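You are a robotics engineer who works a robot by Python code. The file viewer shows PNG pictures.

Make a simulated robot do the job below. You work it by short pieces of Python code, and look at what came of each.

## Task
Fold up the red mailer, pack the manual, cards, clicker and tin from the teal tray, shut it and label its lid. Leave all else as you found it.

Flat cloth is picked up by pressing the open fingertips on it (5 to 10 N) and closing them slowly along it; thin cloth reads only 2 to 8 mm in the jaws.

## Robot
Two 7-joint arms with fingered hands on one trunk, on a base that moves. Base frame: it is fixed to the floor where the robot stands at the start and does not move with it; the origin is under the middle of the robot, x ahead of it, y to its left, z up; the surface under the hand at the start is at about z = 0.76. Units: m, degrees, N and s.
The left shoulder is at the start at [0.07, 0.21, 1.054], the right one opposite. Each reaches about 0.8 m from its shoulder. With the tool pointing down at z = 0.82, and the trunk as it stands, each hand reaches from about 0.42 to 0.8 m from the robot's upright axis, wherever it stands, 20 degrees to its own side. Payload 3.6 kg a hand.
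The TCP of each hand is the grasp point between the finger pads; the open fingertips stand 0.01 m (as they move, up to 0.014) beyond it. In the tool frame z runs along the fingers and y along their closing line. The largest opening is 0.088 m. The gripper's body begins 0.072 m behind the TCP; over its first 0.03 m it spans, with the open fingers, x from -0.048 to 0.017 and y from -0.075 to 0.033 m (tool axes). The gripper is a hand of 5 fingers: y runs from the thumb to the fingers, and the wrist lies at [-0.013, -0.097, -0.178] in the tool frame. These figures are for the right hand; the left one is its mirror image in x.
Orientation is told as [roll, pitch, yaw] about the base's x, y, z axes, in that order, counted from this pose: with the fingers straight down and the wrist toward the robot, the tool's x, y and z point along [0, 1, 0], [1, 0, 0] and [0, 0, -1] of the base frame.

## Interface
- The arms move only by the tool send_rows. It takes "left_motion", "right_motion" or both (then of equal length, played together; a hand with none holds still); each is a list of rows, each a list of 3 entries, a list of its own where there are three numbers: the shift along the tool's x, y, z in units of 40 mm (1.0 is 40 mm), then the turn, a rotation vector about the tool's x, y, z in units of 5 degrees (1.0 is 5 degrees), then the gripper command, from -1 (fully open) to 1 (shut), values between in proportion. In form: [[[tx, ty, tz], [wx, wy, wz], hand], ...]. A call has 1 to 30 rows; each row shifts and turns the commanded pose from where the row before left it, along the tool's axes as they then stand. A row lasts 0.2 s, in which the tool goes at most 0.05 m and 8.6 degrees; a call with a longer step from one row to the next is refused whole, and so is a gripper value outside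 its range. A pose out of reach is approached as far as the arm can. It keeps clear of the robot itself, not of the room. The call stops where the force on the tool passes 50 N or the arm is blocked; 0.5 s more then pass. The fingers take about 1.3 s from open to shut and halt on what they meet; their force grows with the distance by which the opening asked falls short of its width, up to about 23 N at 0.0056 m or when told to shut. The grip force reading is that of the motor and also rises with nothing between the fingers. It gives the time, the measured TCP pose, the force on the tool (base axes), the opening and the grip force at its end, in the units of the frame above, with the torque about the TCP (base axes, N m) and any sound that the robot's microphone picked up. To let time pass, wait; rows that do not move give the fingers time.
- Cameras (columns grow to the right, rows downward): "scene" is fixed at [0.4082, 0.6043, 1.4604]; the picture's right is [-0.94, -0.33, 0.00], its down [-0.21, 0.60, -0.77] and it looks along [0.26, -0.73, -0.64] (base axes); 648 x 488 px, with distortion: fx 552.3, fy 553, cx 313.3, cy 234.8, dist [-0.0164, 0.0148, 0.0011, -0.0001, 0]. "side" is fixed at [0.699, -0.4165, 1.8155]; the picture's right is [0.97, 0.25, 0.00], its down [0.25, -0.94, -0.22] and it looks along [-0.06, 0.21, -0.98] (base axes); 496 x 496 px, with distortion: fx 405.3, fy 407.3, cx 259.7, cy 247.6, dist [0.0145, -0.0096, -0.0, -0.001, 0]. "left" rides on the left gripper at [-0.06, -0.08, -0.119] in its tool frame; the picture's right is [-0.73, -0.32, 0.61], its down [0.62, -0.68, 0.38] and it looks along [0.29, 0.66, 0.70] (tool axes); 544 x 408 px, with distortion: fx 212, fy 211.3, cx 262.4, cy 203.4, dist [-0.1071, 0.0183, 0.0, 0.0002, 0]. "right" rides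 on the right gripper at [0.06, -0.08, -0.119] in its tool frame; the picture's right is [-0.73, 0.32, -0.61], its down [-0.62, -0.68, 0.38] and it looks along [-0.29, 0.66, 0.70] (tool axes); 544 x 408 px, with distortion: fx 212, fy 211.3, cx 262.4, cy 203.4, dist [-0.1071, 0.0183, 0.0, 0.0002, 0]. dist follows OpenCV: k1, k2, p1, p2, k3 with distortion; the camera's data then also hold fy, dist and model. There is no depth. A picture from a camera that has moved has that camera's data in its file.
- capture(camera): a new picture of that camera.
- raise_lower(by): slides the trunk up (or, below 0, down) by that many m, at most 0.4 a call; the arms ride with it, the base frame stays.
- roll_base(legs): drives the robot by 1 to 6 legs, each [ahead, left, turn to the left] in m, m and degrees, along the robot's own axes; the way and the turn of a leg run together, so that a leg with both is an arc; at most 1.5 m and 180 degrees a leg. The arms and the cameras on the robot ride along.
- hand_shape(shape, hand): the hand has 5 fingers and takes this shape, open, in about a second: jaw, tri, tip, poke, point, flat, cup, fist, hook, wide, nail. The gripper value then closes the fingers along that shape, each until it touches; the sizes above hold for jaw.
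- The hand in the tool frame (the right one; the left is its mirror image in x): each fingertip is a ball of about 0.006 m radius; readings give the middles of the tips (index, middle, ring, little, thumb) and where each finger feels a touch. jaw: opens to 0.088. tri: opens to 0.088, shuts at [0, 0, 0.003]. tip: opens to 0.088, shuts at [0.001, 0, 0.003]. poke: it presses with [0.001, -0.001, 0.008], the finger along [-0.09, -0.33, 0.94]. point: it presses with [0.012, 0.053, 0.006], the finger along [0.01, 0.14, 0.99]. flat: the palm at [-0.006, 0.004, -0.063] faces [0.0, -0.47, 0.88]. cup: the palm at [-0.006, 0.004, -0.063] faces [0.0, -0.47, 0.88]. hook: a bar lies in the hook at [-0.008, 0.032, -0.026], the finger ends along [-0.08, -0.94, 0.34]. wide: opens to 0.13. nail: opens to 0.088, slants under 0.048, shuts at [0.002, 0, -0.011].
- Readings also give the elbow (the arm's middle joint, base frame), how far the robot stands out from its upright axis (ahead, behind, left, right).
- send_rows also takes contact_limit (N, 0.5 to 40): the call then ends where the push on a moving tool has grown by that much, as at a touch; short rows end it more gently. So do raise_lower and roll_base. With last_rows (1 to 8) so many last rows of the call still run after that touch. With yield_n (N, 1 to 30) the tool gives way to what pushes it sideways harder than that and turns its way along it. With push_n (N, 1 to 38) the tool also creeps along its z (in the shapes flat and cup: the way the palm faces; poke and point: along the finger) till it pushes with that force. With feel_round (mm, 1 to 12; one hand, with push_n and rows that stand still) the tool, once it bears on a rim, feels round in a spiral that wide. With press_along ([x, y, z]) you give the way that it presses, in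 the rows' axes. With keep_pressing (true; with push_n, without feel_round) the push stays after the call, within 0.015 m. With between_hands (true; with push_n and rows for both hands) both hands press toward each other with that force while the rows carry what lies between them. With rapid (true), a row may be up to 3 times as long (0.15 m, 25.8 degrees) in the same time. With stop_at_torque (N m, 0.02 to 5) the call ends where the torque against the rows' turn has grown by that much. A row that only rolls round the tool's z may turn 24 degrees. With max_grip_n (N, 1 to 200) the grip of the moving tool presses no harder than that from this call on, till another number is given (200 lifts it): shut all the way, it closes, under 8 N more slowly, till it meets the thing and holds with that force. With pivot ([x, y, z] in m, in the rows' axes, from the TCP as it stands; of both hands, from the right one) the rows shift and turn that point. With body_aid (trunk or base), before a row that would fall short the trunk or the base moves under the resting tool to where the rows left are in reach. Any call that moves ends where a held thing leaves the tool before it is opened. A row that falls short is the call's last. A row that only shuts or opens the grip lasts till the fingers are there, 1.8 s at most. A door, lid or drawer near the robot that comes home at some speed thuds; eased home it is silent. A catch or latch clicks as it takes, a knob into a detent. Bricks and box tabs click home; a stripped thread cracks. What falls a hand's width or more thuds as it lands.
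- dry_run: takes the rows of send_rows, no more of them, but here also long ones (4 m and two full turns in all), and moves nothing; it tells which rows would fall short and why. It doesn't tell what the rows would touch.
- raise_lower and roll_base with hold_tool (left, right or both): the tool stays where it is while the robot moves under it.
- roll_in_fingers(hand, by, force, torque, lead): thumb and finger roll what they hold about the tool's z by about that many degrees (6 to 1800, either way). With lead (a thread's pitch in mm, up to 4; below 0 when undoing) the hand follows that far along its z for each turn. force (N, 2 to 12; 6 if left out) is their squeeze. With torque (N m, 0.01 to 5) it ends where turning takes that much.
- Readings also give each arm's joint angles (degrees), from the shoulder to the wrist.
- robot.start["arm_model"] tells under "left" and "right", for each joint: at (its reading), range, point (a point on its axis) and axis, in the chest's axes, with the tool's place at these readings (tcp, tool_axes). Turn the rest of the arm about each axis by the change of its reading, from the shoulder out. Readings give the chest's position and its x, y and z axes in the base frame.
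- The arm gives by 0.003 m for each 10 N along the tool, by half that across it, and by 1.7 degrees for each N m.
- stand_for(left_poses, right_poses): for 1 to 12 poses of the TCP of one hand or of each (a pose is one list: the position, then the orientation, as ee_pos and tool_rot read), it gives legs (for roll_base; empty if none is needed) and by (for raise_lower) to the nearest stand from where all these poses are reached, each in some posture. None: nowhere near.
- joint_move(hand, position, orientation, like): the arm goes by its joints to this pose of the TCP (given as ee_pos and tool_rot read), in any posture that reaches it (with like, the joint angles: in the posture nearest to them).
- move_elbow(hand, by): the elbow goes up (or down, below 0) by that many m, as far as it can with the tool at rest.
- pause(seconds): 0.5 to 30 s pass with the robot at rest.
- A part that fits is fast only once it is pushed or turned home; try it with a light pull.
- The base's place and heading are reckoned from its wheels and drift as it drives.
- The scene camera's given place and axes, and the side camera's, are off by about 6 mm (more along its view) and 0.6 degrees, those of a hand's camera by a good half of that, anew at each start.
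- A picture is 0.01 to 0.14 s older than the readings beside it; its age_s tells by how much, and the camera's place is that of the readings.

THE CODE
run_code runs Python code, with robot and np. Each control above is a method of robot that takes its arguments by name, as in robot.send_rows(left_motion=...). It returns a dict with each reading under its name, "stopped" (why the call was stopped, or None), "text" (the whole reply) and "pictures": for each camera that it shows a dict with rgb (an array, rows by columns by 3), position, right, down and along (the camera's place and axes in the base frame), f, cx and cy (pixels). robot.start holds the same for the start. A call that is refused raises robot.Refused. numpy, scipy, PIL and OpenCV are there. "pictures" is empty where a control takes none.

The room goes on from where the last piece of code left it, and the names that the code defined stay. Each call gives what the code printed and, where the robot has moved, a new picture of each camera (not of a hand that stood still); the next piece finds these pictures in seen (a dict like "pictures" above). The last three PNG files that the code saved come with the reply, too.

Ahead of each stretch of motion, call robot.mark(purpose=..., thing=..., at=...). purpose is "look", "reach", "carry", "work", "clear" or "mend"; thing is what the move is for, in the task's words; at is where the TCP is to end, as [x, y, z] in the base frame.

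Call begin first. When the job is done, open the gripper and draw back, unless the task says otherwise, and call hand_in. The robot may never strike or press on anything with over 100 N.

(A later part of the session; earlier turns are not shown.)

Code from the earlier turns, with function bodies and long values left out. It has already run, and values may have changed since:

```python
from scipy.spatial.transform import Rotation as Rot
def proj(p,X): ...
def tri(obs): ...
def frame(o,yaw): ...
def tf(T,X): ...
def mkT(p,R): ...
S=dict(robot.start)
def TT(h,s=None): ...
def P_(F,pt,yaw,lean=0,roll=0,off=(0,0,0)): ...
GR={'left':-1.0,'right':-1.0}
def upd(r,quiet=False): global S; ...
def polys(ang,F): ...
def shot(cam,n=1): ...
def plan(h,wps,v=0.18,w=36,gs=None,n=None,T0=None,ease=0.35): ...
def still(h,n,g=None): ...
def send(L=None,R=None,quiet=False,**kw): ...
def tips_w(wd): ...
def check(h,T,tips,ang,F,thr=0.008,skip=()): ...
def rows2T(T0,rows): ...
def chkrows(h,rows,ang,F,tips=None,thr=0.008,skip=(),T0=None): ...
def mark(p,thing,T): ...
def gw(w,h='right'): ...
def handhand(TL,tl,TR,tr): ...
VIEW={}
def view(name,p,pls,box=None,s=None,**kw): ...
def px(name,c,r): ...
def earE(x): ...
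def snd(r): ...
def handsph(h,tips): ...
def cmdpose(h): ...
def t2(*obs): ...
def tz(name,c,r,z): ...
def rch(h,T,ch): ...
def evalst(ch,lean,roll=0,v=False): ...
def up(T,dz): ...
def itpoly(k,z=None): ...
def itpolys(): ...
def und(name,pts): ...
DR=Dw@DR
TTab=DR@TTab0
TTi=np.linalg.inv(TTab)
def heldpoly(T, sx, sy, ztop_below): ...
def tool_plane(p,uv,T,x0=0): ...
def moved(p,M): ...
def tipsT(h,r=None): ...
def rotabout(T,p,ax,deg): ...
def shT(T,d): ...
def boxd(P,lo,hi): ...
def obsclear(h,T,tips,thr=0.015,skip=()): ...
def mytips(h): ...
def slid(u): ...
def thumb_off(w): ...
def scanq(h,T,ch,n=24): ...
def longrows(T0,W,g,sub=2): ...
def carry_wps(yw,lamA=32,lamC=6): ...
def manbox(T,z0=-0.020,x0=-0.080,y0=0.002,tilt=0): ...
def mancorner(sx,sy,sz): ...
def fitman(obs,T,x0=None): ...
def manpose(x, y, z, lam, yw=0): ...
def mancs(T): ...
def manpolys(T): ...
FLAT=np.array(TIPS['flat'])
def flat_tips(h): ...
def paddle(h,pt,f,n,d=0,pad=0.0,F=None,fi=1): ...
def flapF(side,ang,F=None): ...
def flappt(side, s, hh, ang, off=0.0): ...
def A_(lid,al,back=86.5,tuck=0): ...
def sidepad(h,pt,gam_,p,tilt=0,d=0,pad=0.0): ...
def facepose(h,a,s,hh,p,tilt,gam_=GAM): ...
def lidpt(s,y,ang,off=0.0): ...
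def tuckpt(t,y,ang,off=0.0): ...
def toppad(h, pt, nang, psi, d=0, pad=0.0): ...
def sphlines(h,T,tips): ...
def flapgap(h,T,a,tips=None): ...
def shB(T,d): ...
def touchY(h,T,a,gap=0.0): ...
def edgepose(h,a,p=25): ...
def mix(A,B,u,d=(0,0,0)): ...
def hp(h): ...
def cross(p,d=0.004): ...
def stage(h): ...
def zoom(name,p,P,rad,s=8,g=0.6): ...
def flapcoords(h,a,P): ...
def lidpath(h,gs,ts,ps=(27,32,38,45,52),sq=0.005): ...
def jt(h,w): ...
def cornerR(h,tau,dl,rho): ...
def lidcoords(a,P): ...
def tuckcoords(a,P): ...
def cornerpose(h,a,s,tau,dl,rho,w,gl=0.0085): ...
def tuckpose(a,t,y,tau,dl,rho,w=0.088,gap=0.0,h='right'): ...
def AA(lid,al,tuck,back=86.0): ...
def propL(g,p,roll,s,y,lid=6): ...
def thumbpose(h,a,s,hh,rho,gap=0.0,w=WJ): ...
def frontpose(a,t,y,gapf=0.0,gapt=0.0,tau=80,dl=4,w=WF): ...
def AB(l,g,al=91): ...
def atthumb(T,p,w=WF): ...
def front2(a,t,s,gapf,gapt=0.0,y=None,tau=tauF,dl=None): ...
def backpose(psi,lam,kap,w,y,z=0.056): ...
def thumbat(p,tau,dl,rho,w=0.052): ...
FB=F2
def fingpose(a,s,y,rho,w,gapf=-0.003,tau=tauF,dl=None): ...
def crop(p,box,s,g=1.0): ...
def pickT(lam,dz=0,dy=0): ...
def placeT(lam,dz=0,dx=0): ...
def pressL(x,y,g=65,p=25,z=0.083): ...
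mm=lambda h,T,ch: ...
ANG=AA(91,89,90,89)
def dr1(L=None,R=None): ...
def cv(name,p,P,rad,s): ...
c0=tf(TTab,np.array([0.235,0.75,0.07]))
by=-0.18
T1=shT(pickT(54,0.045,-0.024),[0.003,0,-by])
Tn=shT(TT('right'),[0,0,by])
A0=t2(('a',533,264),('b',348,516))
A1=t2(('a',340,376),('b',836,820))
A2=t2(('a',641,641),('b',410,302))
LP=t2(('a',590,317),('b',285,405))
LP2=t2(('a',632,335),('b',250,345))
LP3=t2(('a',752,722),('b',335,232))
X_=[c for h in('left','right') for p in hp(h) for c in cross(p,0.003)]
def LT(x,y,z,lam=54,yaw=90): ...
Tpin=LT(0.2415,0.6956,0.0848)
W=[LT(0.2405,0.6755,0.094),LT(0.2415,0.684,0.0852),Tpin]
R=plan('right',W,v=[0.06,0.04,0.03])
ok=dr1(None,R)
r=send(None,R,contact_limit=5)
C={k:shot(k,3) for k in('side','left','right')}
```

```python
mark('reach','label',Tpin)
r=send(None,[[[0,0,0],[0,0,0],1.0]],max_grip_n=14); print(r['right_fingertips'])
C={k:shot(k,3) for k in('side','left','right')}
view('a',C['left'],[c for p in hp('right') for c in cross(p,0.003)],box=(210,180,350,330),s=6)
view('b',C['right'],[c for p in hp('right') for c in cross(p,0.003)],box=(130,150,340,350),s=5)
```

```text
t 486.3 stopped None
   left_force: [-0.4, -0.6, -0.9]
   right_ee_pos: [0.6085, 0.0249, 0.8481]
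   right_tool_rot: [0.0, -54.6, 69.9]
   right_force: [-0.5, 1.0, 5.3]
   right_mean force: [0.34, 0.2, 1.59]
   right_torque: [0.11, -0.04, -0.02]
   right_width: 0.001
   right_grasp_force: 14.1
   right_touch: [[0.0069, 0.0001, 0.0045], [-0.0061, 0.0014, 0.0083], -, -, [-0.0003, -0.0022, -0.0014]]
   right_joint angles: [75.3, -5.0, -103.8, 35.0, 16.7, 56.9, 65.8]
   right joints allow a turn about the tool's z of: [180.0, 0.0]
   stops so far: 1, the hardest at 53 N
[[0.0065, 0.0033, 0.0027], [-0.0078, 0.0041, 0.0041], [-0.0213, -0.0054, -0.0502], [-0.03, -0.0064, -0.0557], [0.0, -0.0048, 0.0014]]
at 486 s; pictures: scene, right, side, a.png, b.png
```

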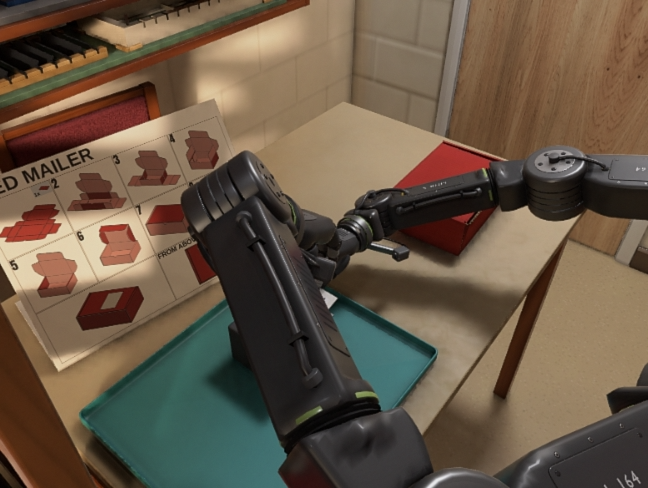

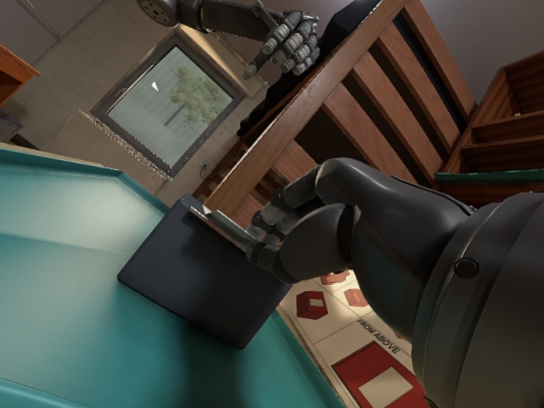

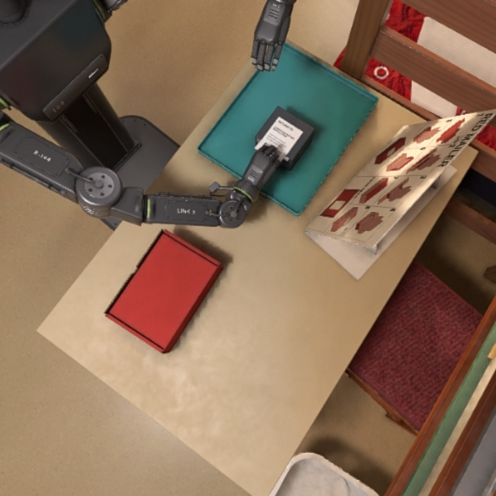

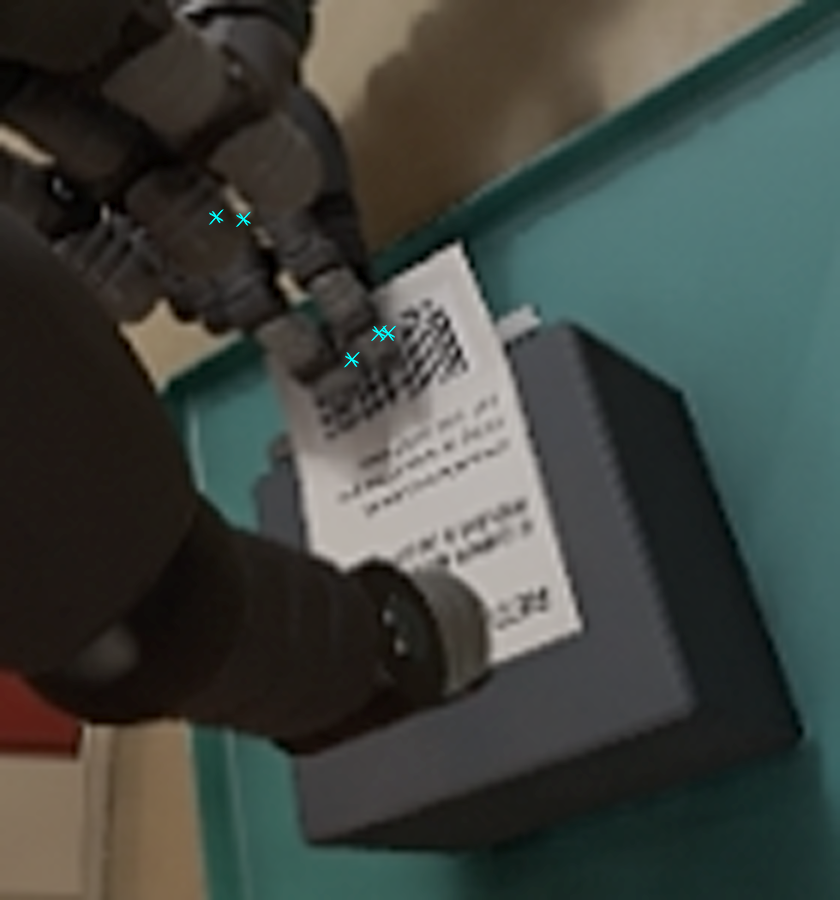

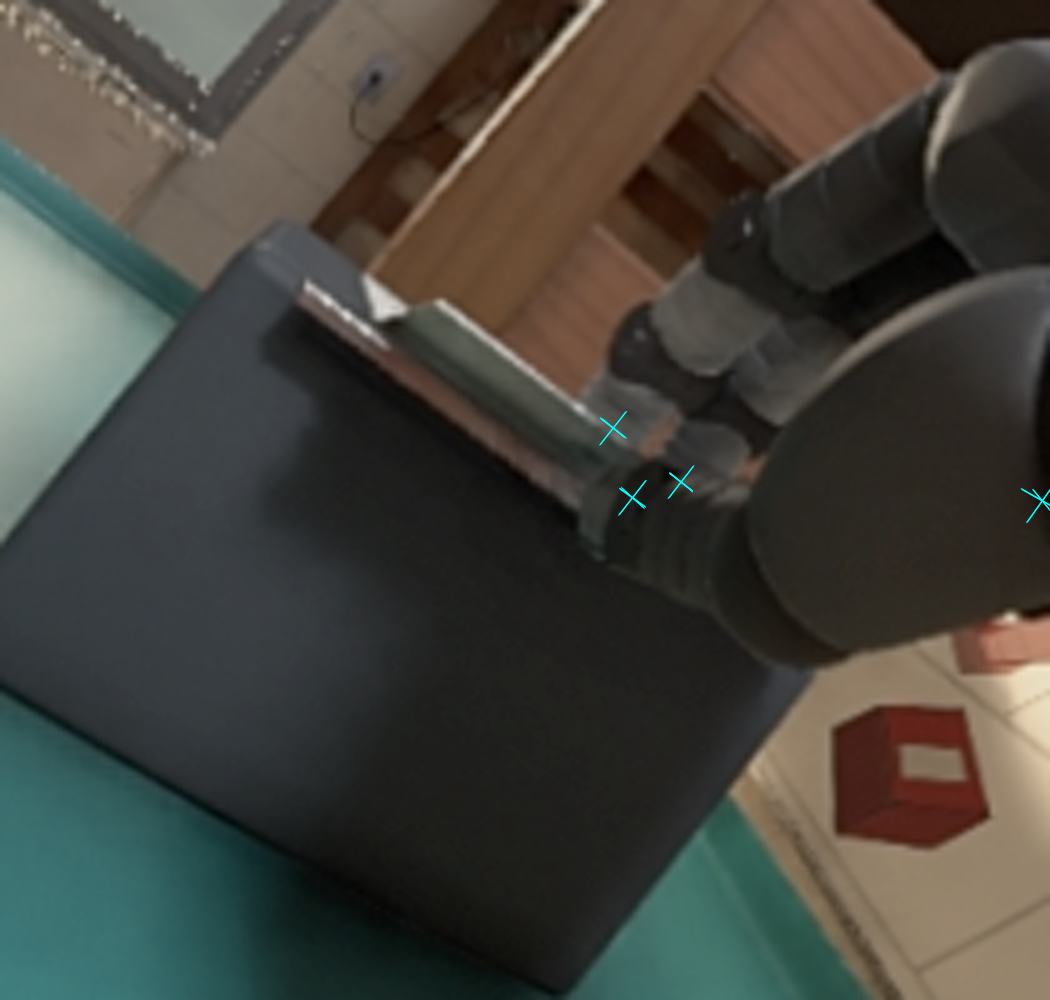

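```python
T0=cmdpose('right')[0]; print(np.round((TTi@T0)[:3,3],4))
T1=LT(0.2415,0.7005,0.108)
R=plan('right',[T1],v=0.025,T0=T0); ok=dr1(None,R); print(len(R),ok); assert ok.startswith('every')
mark('work','label',T1)
r=send(None,R,contact_limit=12); snd(r)
C={k:shot(k,3) for k in('side','left','right')}
view('a',C['left'],[c for p in hp('right') for c in cross(p,0.003)],box=(210,180,350,330),s=6)
view('b',C['right'],[c for p in hp('right') for c in cross(p,0.003)],box=(130,150,340,350),s=5)
```

```text
[0.2407 0.6959 0.0841]
7 every row is in reach
t 488.1 stopped None
   left_force: [-0.4, 0.1, 0.7]
   right_ee_pos: [0.6116, 0.0296, 0.8685]
   right_tool_rot: [-0.3, -53.7, 70.2]
   right_force: [-0.4, 0.7, 0.6]
   right_torque: [0.02, -0.02, 0.02]
   right_width: 0.0001
   right_grasp_force: 13.6
   right_touch: [[0.0073, 0.0008, 0.0014], [-0.0078, -0.0011, 0.002], -, -, [0.0003, -0.0012, 0.0023]]
   right_joint angles: [77.1, -3.1, -100.2, 39.9, 12.2, 53.3, 69.0]
   right joints allow a turn about the tool's z of: [180.0, -10.0]
   stops so far: 1, the hardest at 53 N
SOUND: []
at 488 s; pictures: scene, right, side, a.png, b.png
```

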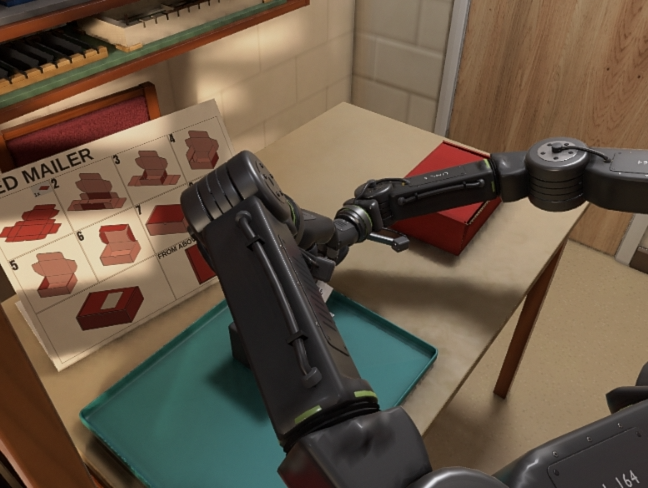

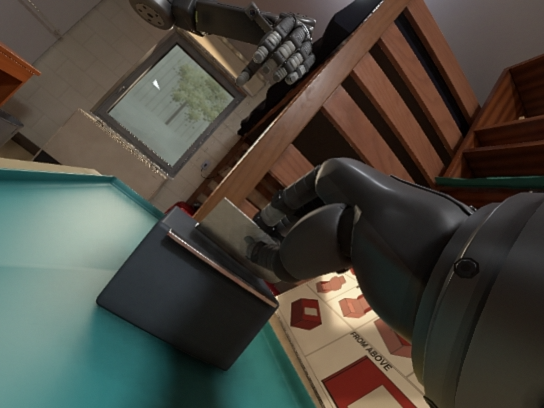

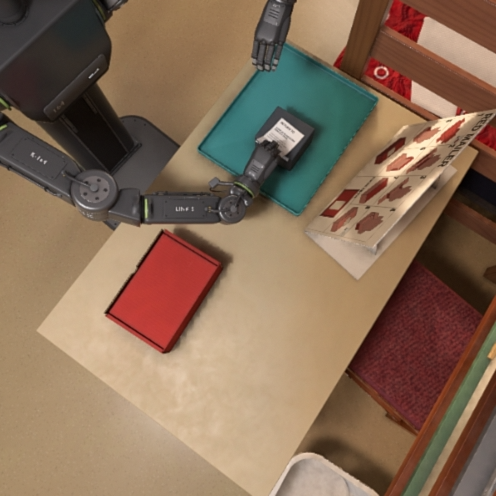

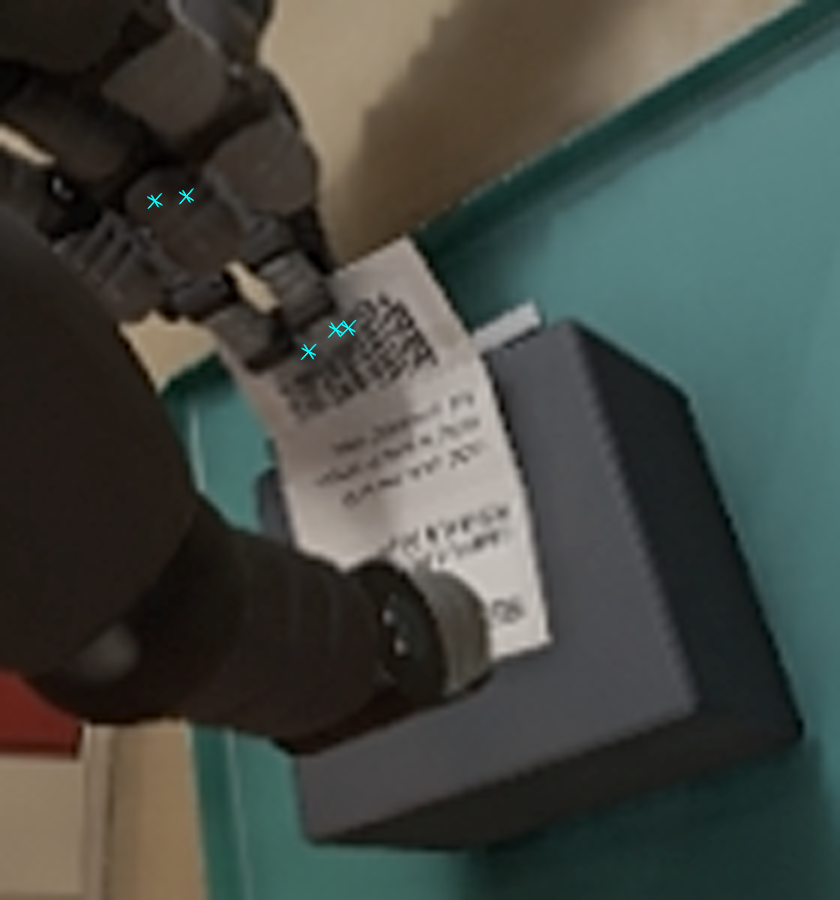

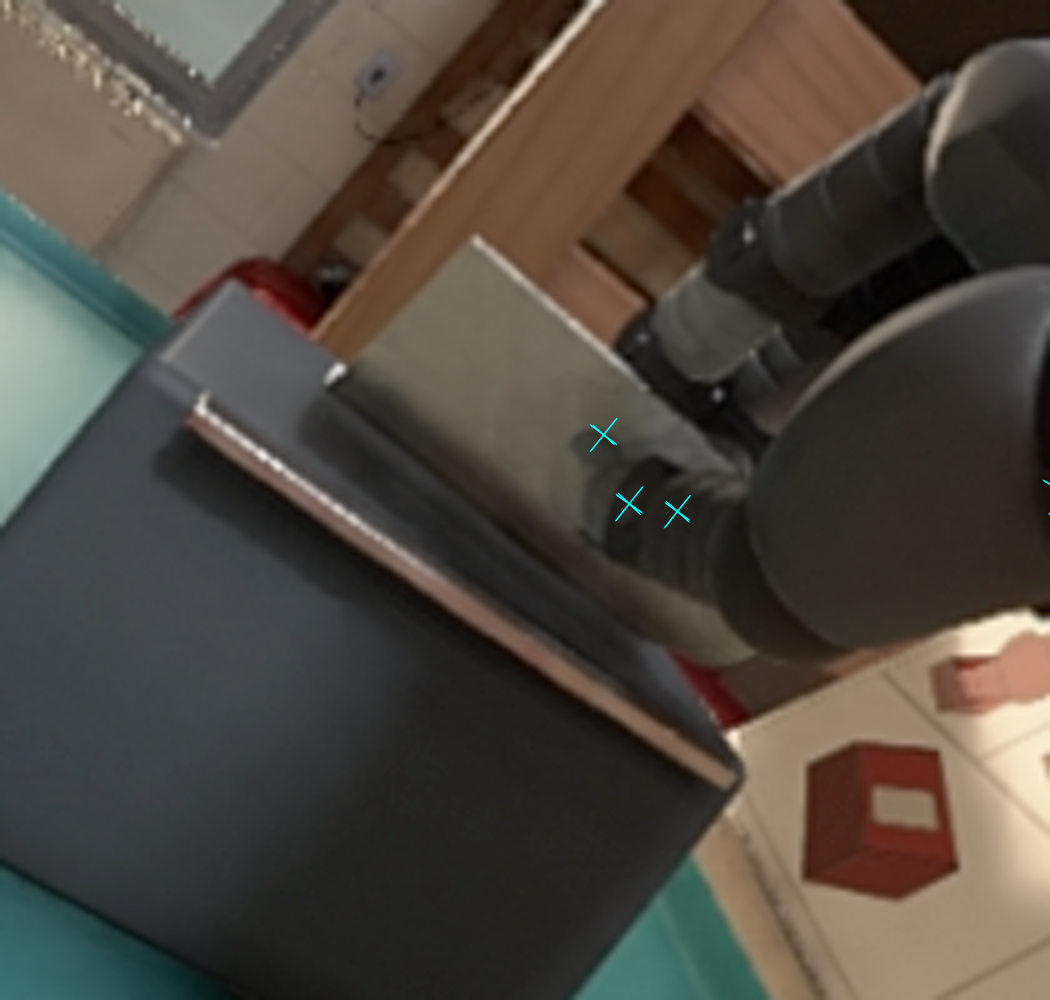

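```python
DM=TTab@frame([0.002,-0.0065,0],0)@TTi
FBpre=FB.copy(); FB=DM@FB; FBi=np.linalg.inv(FB); DR=DM@DR; TTab=DM@TTab; TTi=np.linalg.inv(TTab)
def PB(x,y,z,lam=56,yaw=0,roll=0): return P_(FB,[x,y,z],yaw,lam,roll)
T0=cmdpose('right')[0]; Thov=PB(-0.02,-0.02,0.205)
u1=shT(T0,[0,-0.008,0.085])
WR=[u1,mix(u1,Thov,0.5,(0.03,0,0.012)),Thov]
TLh=pressL(0.045,0.075,65,25,0.135)
WL=[shT(TT('left'),[0,0.0,0.01]),mix(TT('left'),TLh,0.5,(0,0.04,0.03)),TLh]
R=plan('right',WR,v=[0.09,0.15,0.15],w=28,T0=T0); print(len(R))
L=still('left',7)+plan('left',WL[1:],v=0.2,w=36,n=len(R)-7)
print(dr1(L,R)); print(max(np.linalg.norm(x[0]) for x in L))
print([handhand(a_,FLAT,b_,tips_w(0.0))[0] for a_,b_ in zip(rows2T(TT('left'),L),rows2T(T0,R))])
chkrows('right',R,ANG,FB,thr=0.03,T0=T0); chkrows('left',L,ANG,FB,thr=0.02,tips=FLAT)
print([np.round((TTi@T)[:3,3],2).tolist() for T in rows2T(T0,R)][::2])
for T in rows2T(TT('left'),L): 
    c=obsclear('left',T,FLAT,0.03)
    if c: print(c)
```

```text
23
every row is in reach
0.789762386597096
[124, 112, 99, 88, 79, 76, 80, 86, 85, 80, 79, 80, 81, 78, 74, 71, 71, 74, 76, 82, 91, 102, 106]
[[0.24, 0.71, 0.11], [0.24, 0.71, 0.16], [0.24, 0.7, 0.19], [0.24, 0.69, 0.2], [0.24, 0.64, 0.2], [0.25, 0.57, 0.21], [0.25, 0.5, 0.21], [0.25, 0.45, 0.21], [0.24, 0.39, 0.21], [0.23, 0.34, 0.21], [0.21, 0.28, 0.21], [0.2, 0.25, 0.21]]
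at 488 s; pictures: scene, side
```

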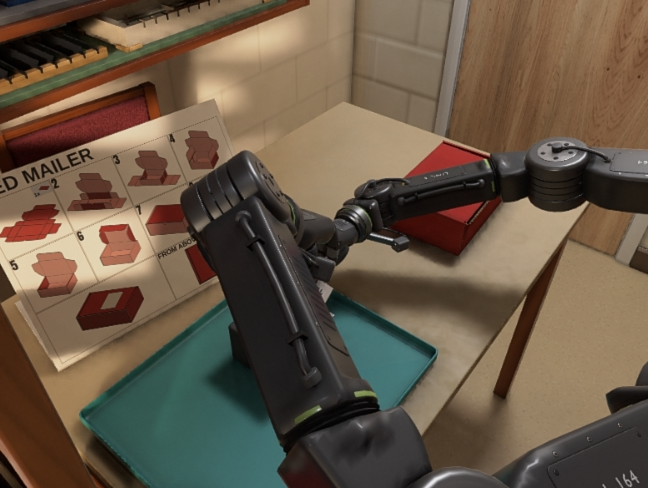

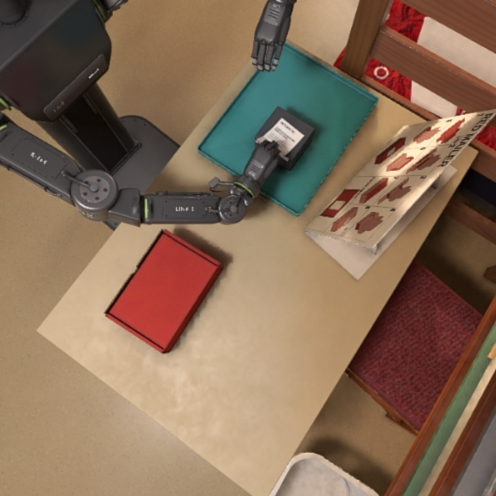

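```python
LP_=np.array([[x,-s*np.sin(a),s*np.cos(a)] for x in(-0.038,0,0.038) for s in(0.03,0.07,0.10) for a in np.radians([0,20,45])])
Cs,Rs,Ns=handsph('left',FLAT)
dmin=[int(1000*(np.linalg.norm(tf(a_,Cs)[:,None]-tf(b_,LP_)[None],axis=2)-Rs[:,None]).min()) for a_,b_ in zip(rows2T(TT('left'),L),rows2T(T0,R))]; print(dmin)
assert min(dmin)>25
mark('carry','label',Thov)
upd(robot.hand_shape(shape='flat',hand='left'),True); GR['left']=-1
for x in L: x[2]=-1.0
r=send(L,R); snd(r); print(np.round(tf(TTi,np.array([S['left_elbow'],S['right_elbow']])),3))
C={k:shot(k,3) for k in('side','scene','left','right')}
view('a',C['left'],polys(ANG,FB)); view('b',C['right'],polys(ANG,FB)); view('c',C['side'],polys(ANG,FB))
```

```text
[179, 161, 140, 122, 110, 103, 102, 100, 95, 86, 78, 72, 66, 59, 50, 43, 38, 38, 35, 36, 41, 47, 50]
t 494.9 stopped None
   left_ee_pos: [0.4889, -0.2306, 0.8777]
   left_tool_rot: [0.0, -3.2, -82.5]
   left_force: [-0.2, -0.4, 0.9]
   left_torque: [0.03, 0.0, 0.03]
   left_width: 0.0
   left_grasp_force: 0.1
   left_joint angles: [115.0, 10.1, -125.9, 85.7, 114.1, -23.8, 8.1]
   right_ee_pos: [0.4205, -0.3907, 0.9678]
   right_tool_rot: [0.2, -55.6, -17.6]
   right_force: [-0.2, 0.5, -0.8]
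   right_torque: [0.02, 0.05, 0.0]
   right_width: 0.0001
   right_grasp_force: 14.5
   right_touch: [[0.0068, 0.0001, 0.0016], [-0.0059, -0.0009, 0.0018], -, -, [-0.0001, -0.0017, 0.0024]]
   right_joint angles: [36.7, 71.4, -43.5, 128.6, -13.4, -41.8, 85.5]
   left joints allow a turn about the tool's z of: [60.0, -20.0]
   right joints allow a turn about the tool's z of: [50.0, -40.0]
   stops so far: 1, the hardest at 53 N
SOUND: []
[[ 0.039  0.759  0.403]
 [-0.225  0.044  0.21 ]]
at 495 s; pictures: scene, right, left, side, a.png, b.png, c.png
```

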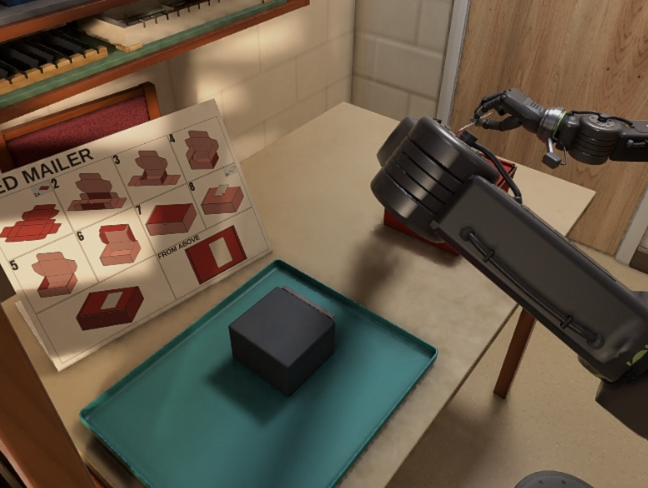

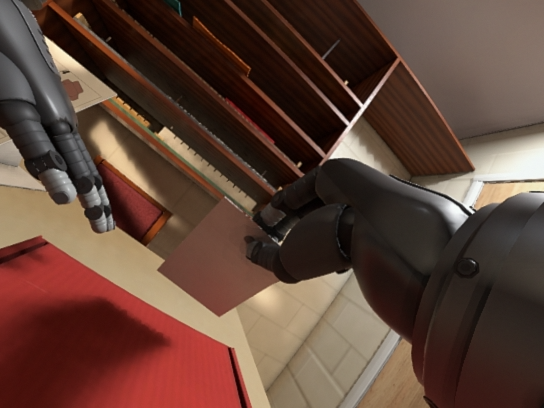

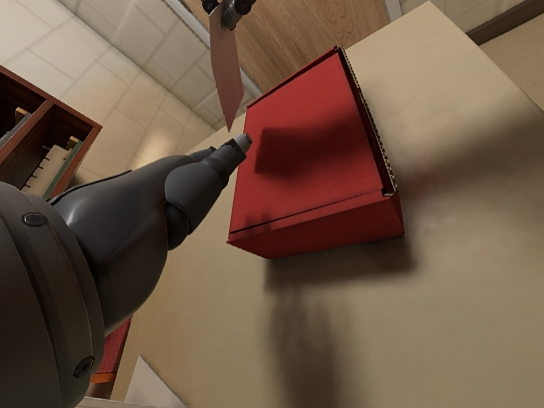

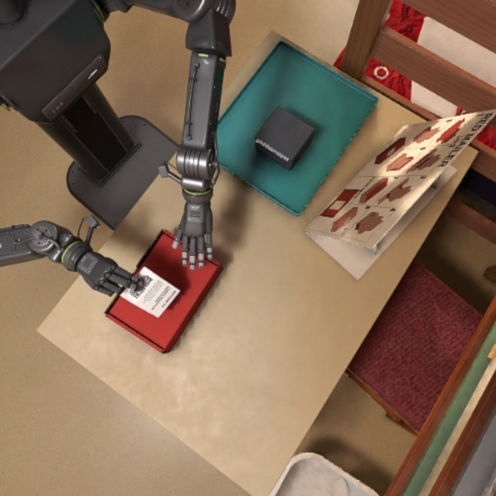

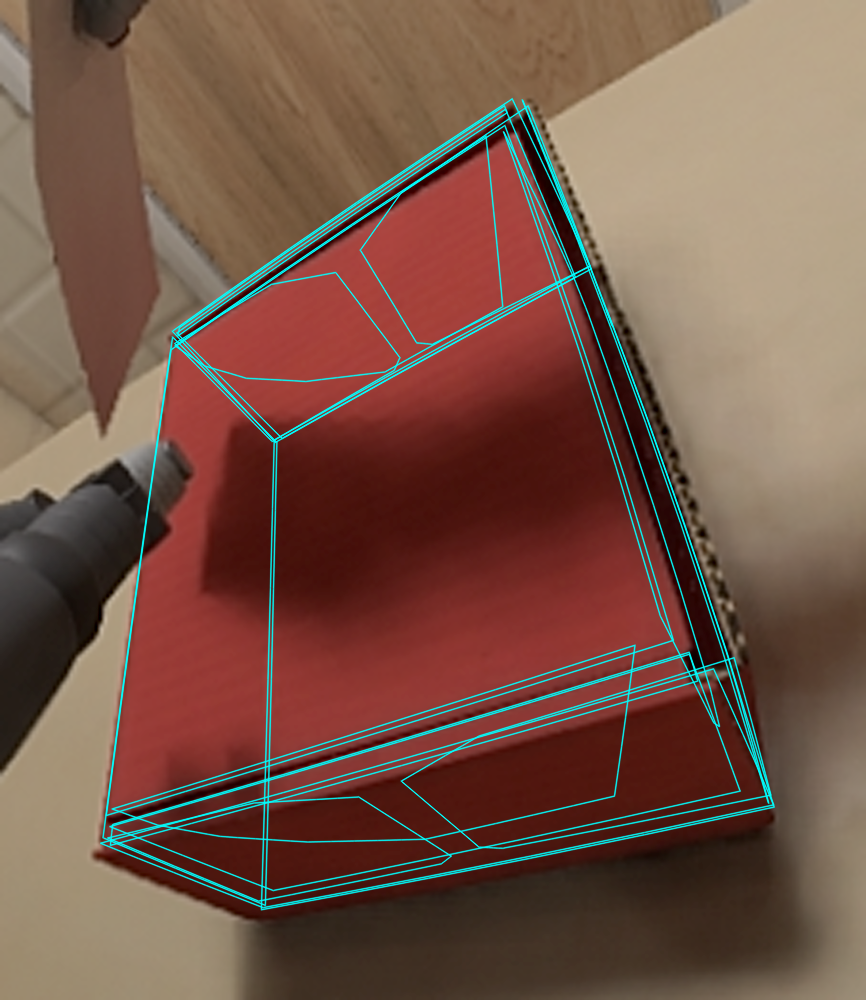

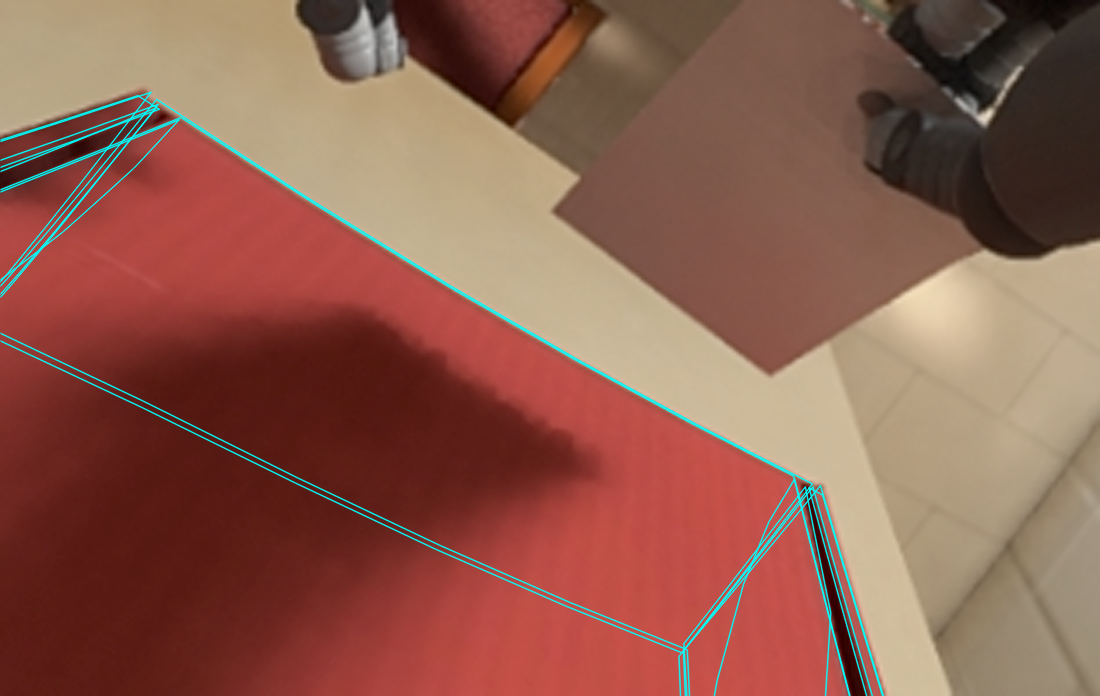

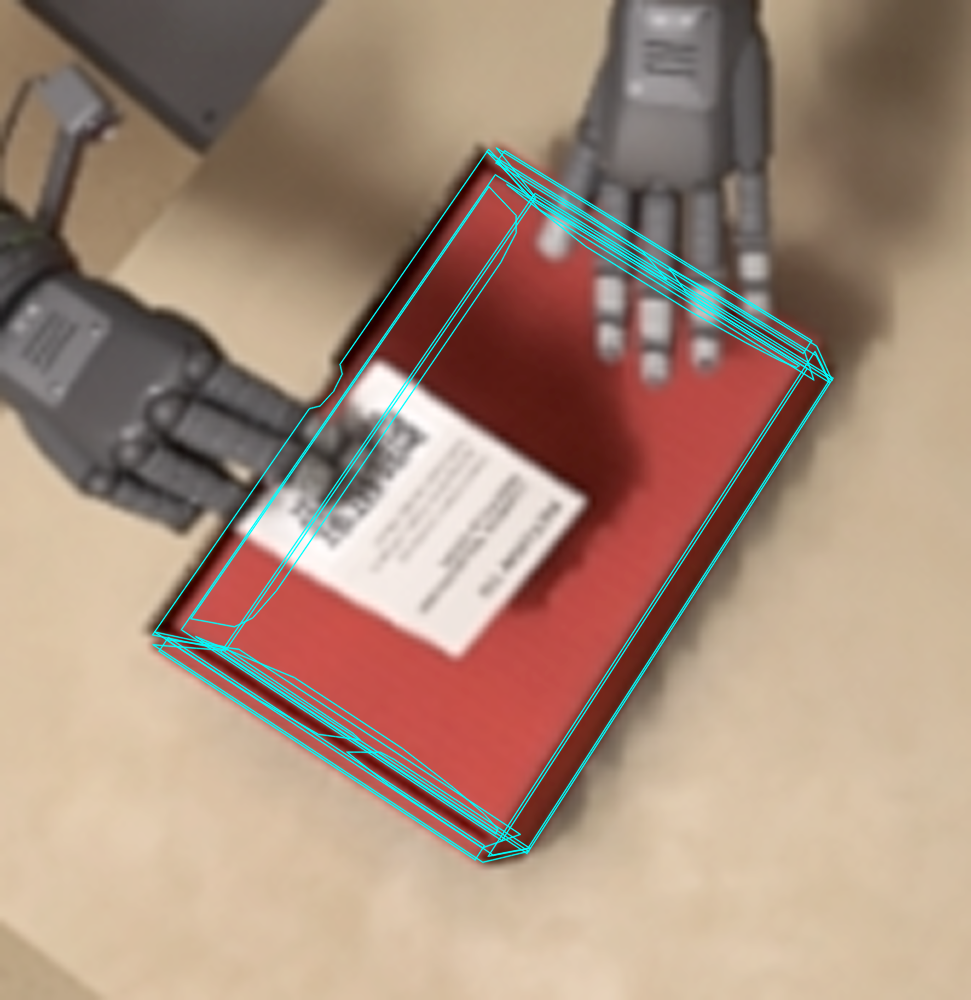

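```python
def tb(*obs):
    X,res=tri([px(*o) for o in obs]); return tf(FBi,np.array(X)).round(4),np.round(res,1).tolist()
FL=tb(('a',104,437),('b',553,211),('c',587,499)); FR=tb(('a',160,291),('b',771,376),('c',457,659)); print(FL,FR)
print(tb(('a',104,437),('b',553,211)),tb(('a',160,291),('b',771,376)))
VIEW['s']=VIEW['c']
view('a',C['left'],[c for p in hp('right') for c in cross(p,0.002)],box=(185,0,275,140),s=7)
view('b',C['right'],[c for p in hp('right') for c in cross(p,0.002)],box=(145,185,305,325),s=7)
view('c',C['scene'],[c for p in hp('right') for c in cross(p,0.002)],box=(430,85,560,185),s=8)
print(np.round(FBi@TT('right'),4))
```

```text
(array([0.0474, 0.0181, 0.1275]), [[0.3, -0.4], [-1.0, -0.7], [-0.1, 0.4]]) (array([ 0.039 , -0.0587,  0.1226]), [[0.4, -1.1], [-0.5, 0.1], [0.6, 0.1]])
(array([0.049 , 0.0167, 0.1267]), [[-0.1, -0.0], [-0.1, 0.1]]) (array([ 0.0414, -0.0602,  0.1215]), [[-0.2, -0.2], [-0.3, 0.3]])
[[ 0.0005  0.565   0.8251 -0.0186]
 [ 1.     -0.0019  0.0007 -0.0209]
 [ 0.002   0.8251 -0.565   0.2053]
 [ 0.      0.      0.      1.    ]]
at 495 s; pictures: a.png, b.png, c.png
```

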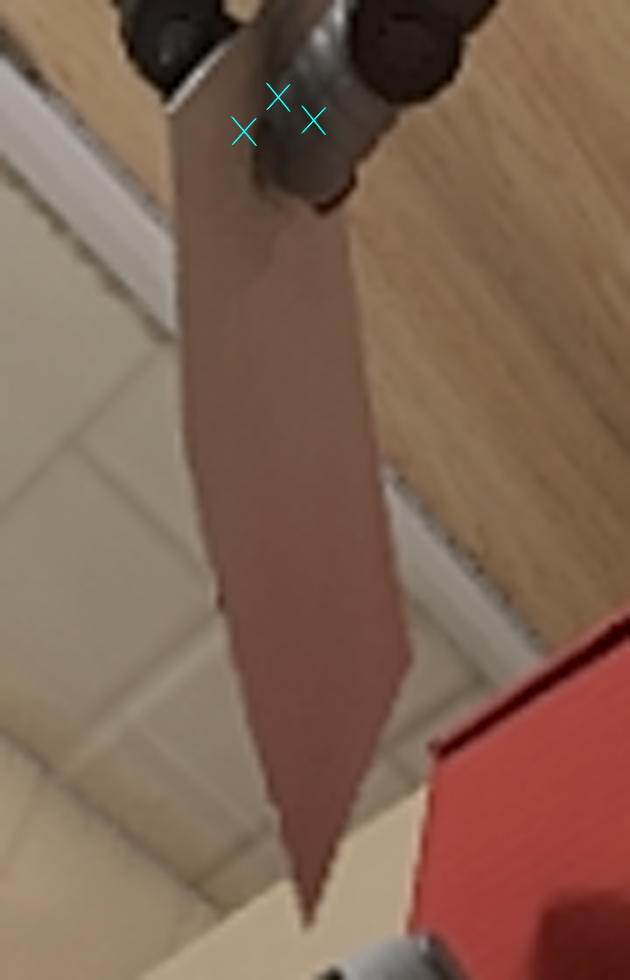

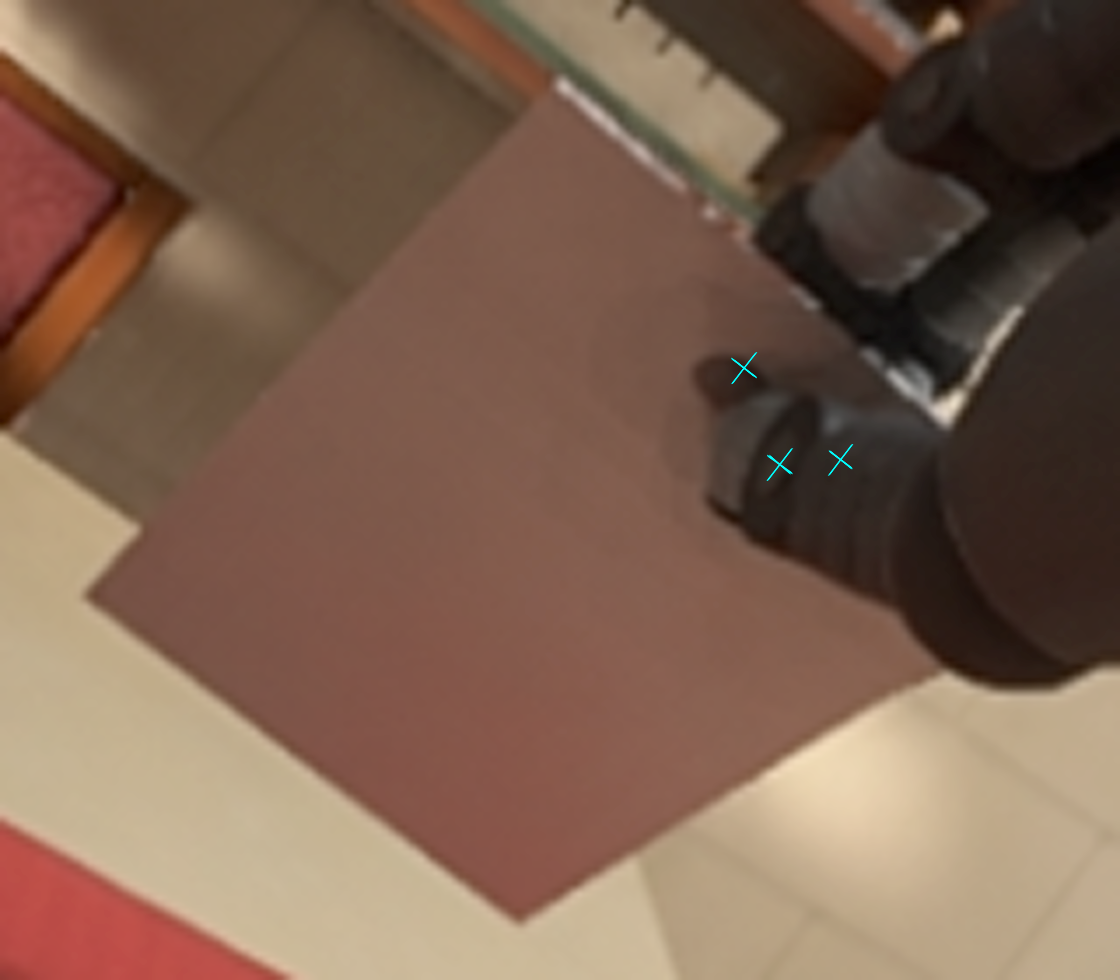

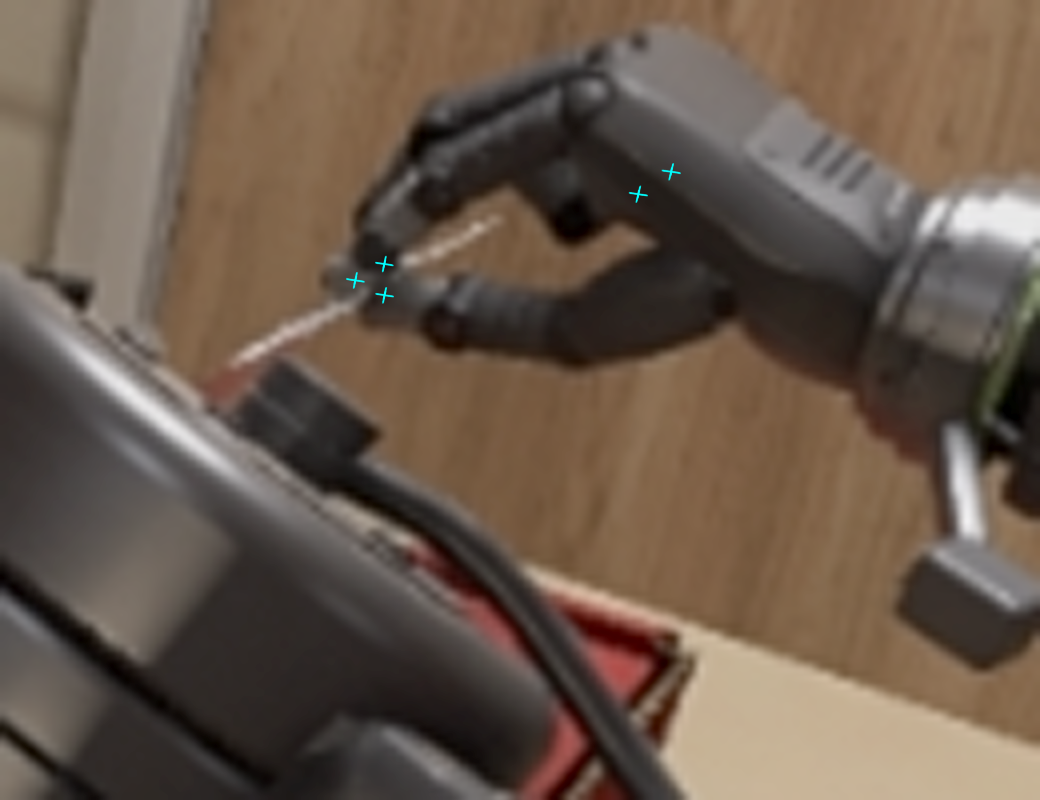

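```python
NL=tb(('a',167,110),('b',557,80),('s',375,359)); print('NL',NL,tb(('a',167,110),('b',557,80)))
NR=tb(('s',234,524),('c',500,217)); print('NR',NR)
FLh=tb(('a',308,930),('b',86,597)); FRh=tb(('a',411,657),('b',519,923)); print(FLh,FRh)
fl=(FL[0]+FLh[0])/2; fr=(FR[0]+FRh[0])/2; nl=NL[0]; nr=NR[0]
wv=fl-fr; print('width',np.linalg.norm(wv),wv/np.linalg.norm(wv)); print('near',np.linalg.norm(nl-nr),(nl-nr)/np.linalg.norm(nl-nr)); print('len',np.linalg.norm(fl-nl),(fl-nl)/np.linalg.norm(fl-nl),np.linalg.norm(fr-nr),(fr-nr)/np.linalg.norm(fr-nr))
Ti=np.linalg.inv(FBi@TT('right')); print(np.round(tf(Ti,np.array([nl,nr,fl,fr])),4))
```

```text
NL (array([-0.024 ,  0.0214,  0.2162]), [[1.1, -2.9], [-0.3, -0.1], [0.9, 0.3]]) (array([-0.0219,  0.021 ,  0.2159]), [[-0.4, -0.6], [-0.5, 0.5]])
NR (array([-0.0343, -0.0534,  0.2122]), [[0.7, 0.1], [0.7, -0.2]])
(array([0.0497, 0.0165, 0.1263]), [[0.0, 0.0], [0.0, -0.0]]) (array([ 0.0409, -0.0597,  0.122 ]), [[-0.1, -0.0], [-0.1, 0.1]])
width 0.07711919346051281 [0.1115 0.992  0.0596]
near 0.07561170544300665 [0.1362 0.9893 0.0529]
len 0.11512950316925719 [ 0.6302 -0.0356 -0.7756] 0.11674207681894305 [ 0.636  -0.0497 -0.7701]
[[ 0.0423  0.0059 -0.0106]
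 [-0.0325 -0.0031 -0.0169]
 [ 0.038  -0.0268  0.0997]
 [-0.0385 -0.0353  0.0952]]
at 495 s; pictures: none, as the robot has not moved
```

```python
wv=np.array([0.118,0.991,0.057]); wv/=np.linalg.norm(wv)
ax=np.cross(wv,[0,1,0]); Rc=Rot.from_rotvec(ax/np.linalg.norm(ax)*np.arcsin(np.linalg.norm(ax))).as_matrix()
Rb=Rc@(FBi@TT('right'))[:3,:3]
pin=np.array([0,-0.0005,0.002])
def lay(x,z,y=-0.0231,dl=6,Rb_=None):
    R=FB[:3,:3]@Rot.from_euler('y',-dl,degrees=True).as_matrix()@(Rb if Rb_ is None else Rb_); return mkT(tf(FB,np.array([x,y,z]))-R@pin,R)
LC=tf(Ti,np.array([nl,nr,fl,fr]))
T1=lay(-0.0105,0.157); print(np.round(tf(FBi@T1,LC),4))
WLay=[lay(-0.0105,0.149),lay(-0.024,0.132),lay(-0.031,0.117),lay(-0.0345,0.104),lay(-0.036,0.0985)]
print(dr1(None,plan('right',[T1]+WLay,n=20)), check('right',WLay[-1],tips_w(0.0),ANG,FB,0.015))
R=plan('right',[T1],v=0.05,w=14); ok=dr1(None,R); print(len(R),ok); assert ok.startswith('every')
mark('carry','label',WLay[-1])
r=send(None,R)
C={k:shot(k,3) for k in('side','scene','left','right')}
TG=tf(FB,np.array([[0.0585,0.0189,0.077],[0.0585,-0.0581,0.077],[-0.0565,-0.0581,0.077],[-0.0565,0.0189,0.077]]))
LW_=tf(TT('right'),LC)[[0,1,3,2]]
view('a',C['left'],[TG,LW_]); view('b',C['right'],[TG,LW_],box=(100,170,330,370)); view('c',C['side'],[TG,LW_])
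```

```text
[[-0.0232  0.0187  0.1658]
 [-0.0247 -0.0569  0.1659]
 [ 0.0585  0.0181  0.0847]
 [ 0.059  -0.059   0.0845]]
every row is in reach {'front': ('thumbP', 10), 'lid': ('thumb', 8), 'tuck': ('thumb', 11)}
7 every row is in reach
t 496.8 stopped None
   left_force: [-0.4, 0.6, -0.5]
   right_ee_pos: [0.426, -0.3932, 0.9205]
   right_tool_rot: [-8.2, -61.4, -3.5]
   right_force: [1.0, -0.4, 0.1]
   right_torque: [0.04, -0.02, 0.01]
   right_width: 0.0007
   right_grasp_force: 13.9
   right_touch: [[0.0075, -0.0009, 0.0012], [-0.0061, -0.0021, 0.0018], -, -, [-0.0003, -0.0011, 0.0017]]
   right_joint angles: [20.6, 66.8, -35.1, 119.9, -44.5, -26.7, 103.3]
   right joints allow a turn about the tool's z of: [90.0, -260.0]
   stops so far: 1, the hardest at 53 N
at 497 s; pictures: scene, right, side, a.png, b.png, c.png
```

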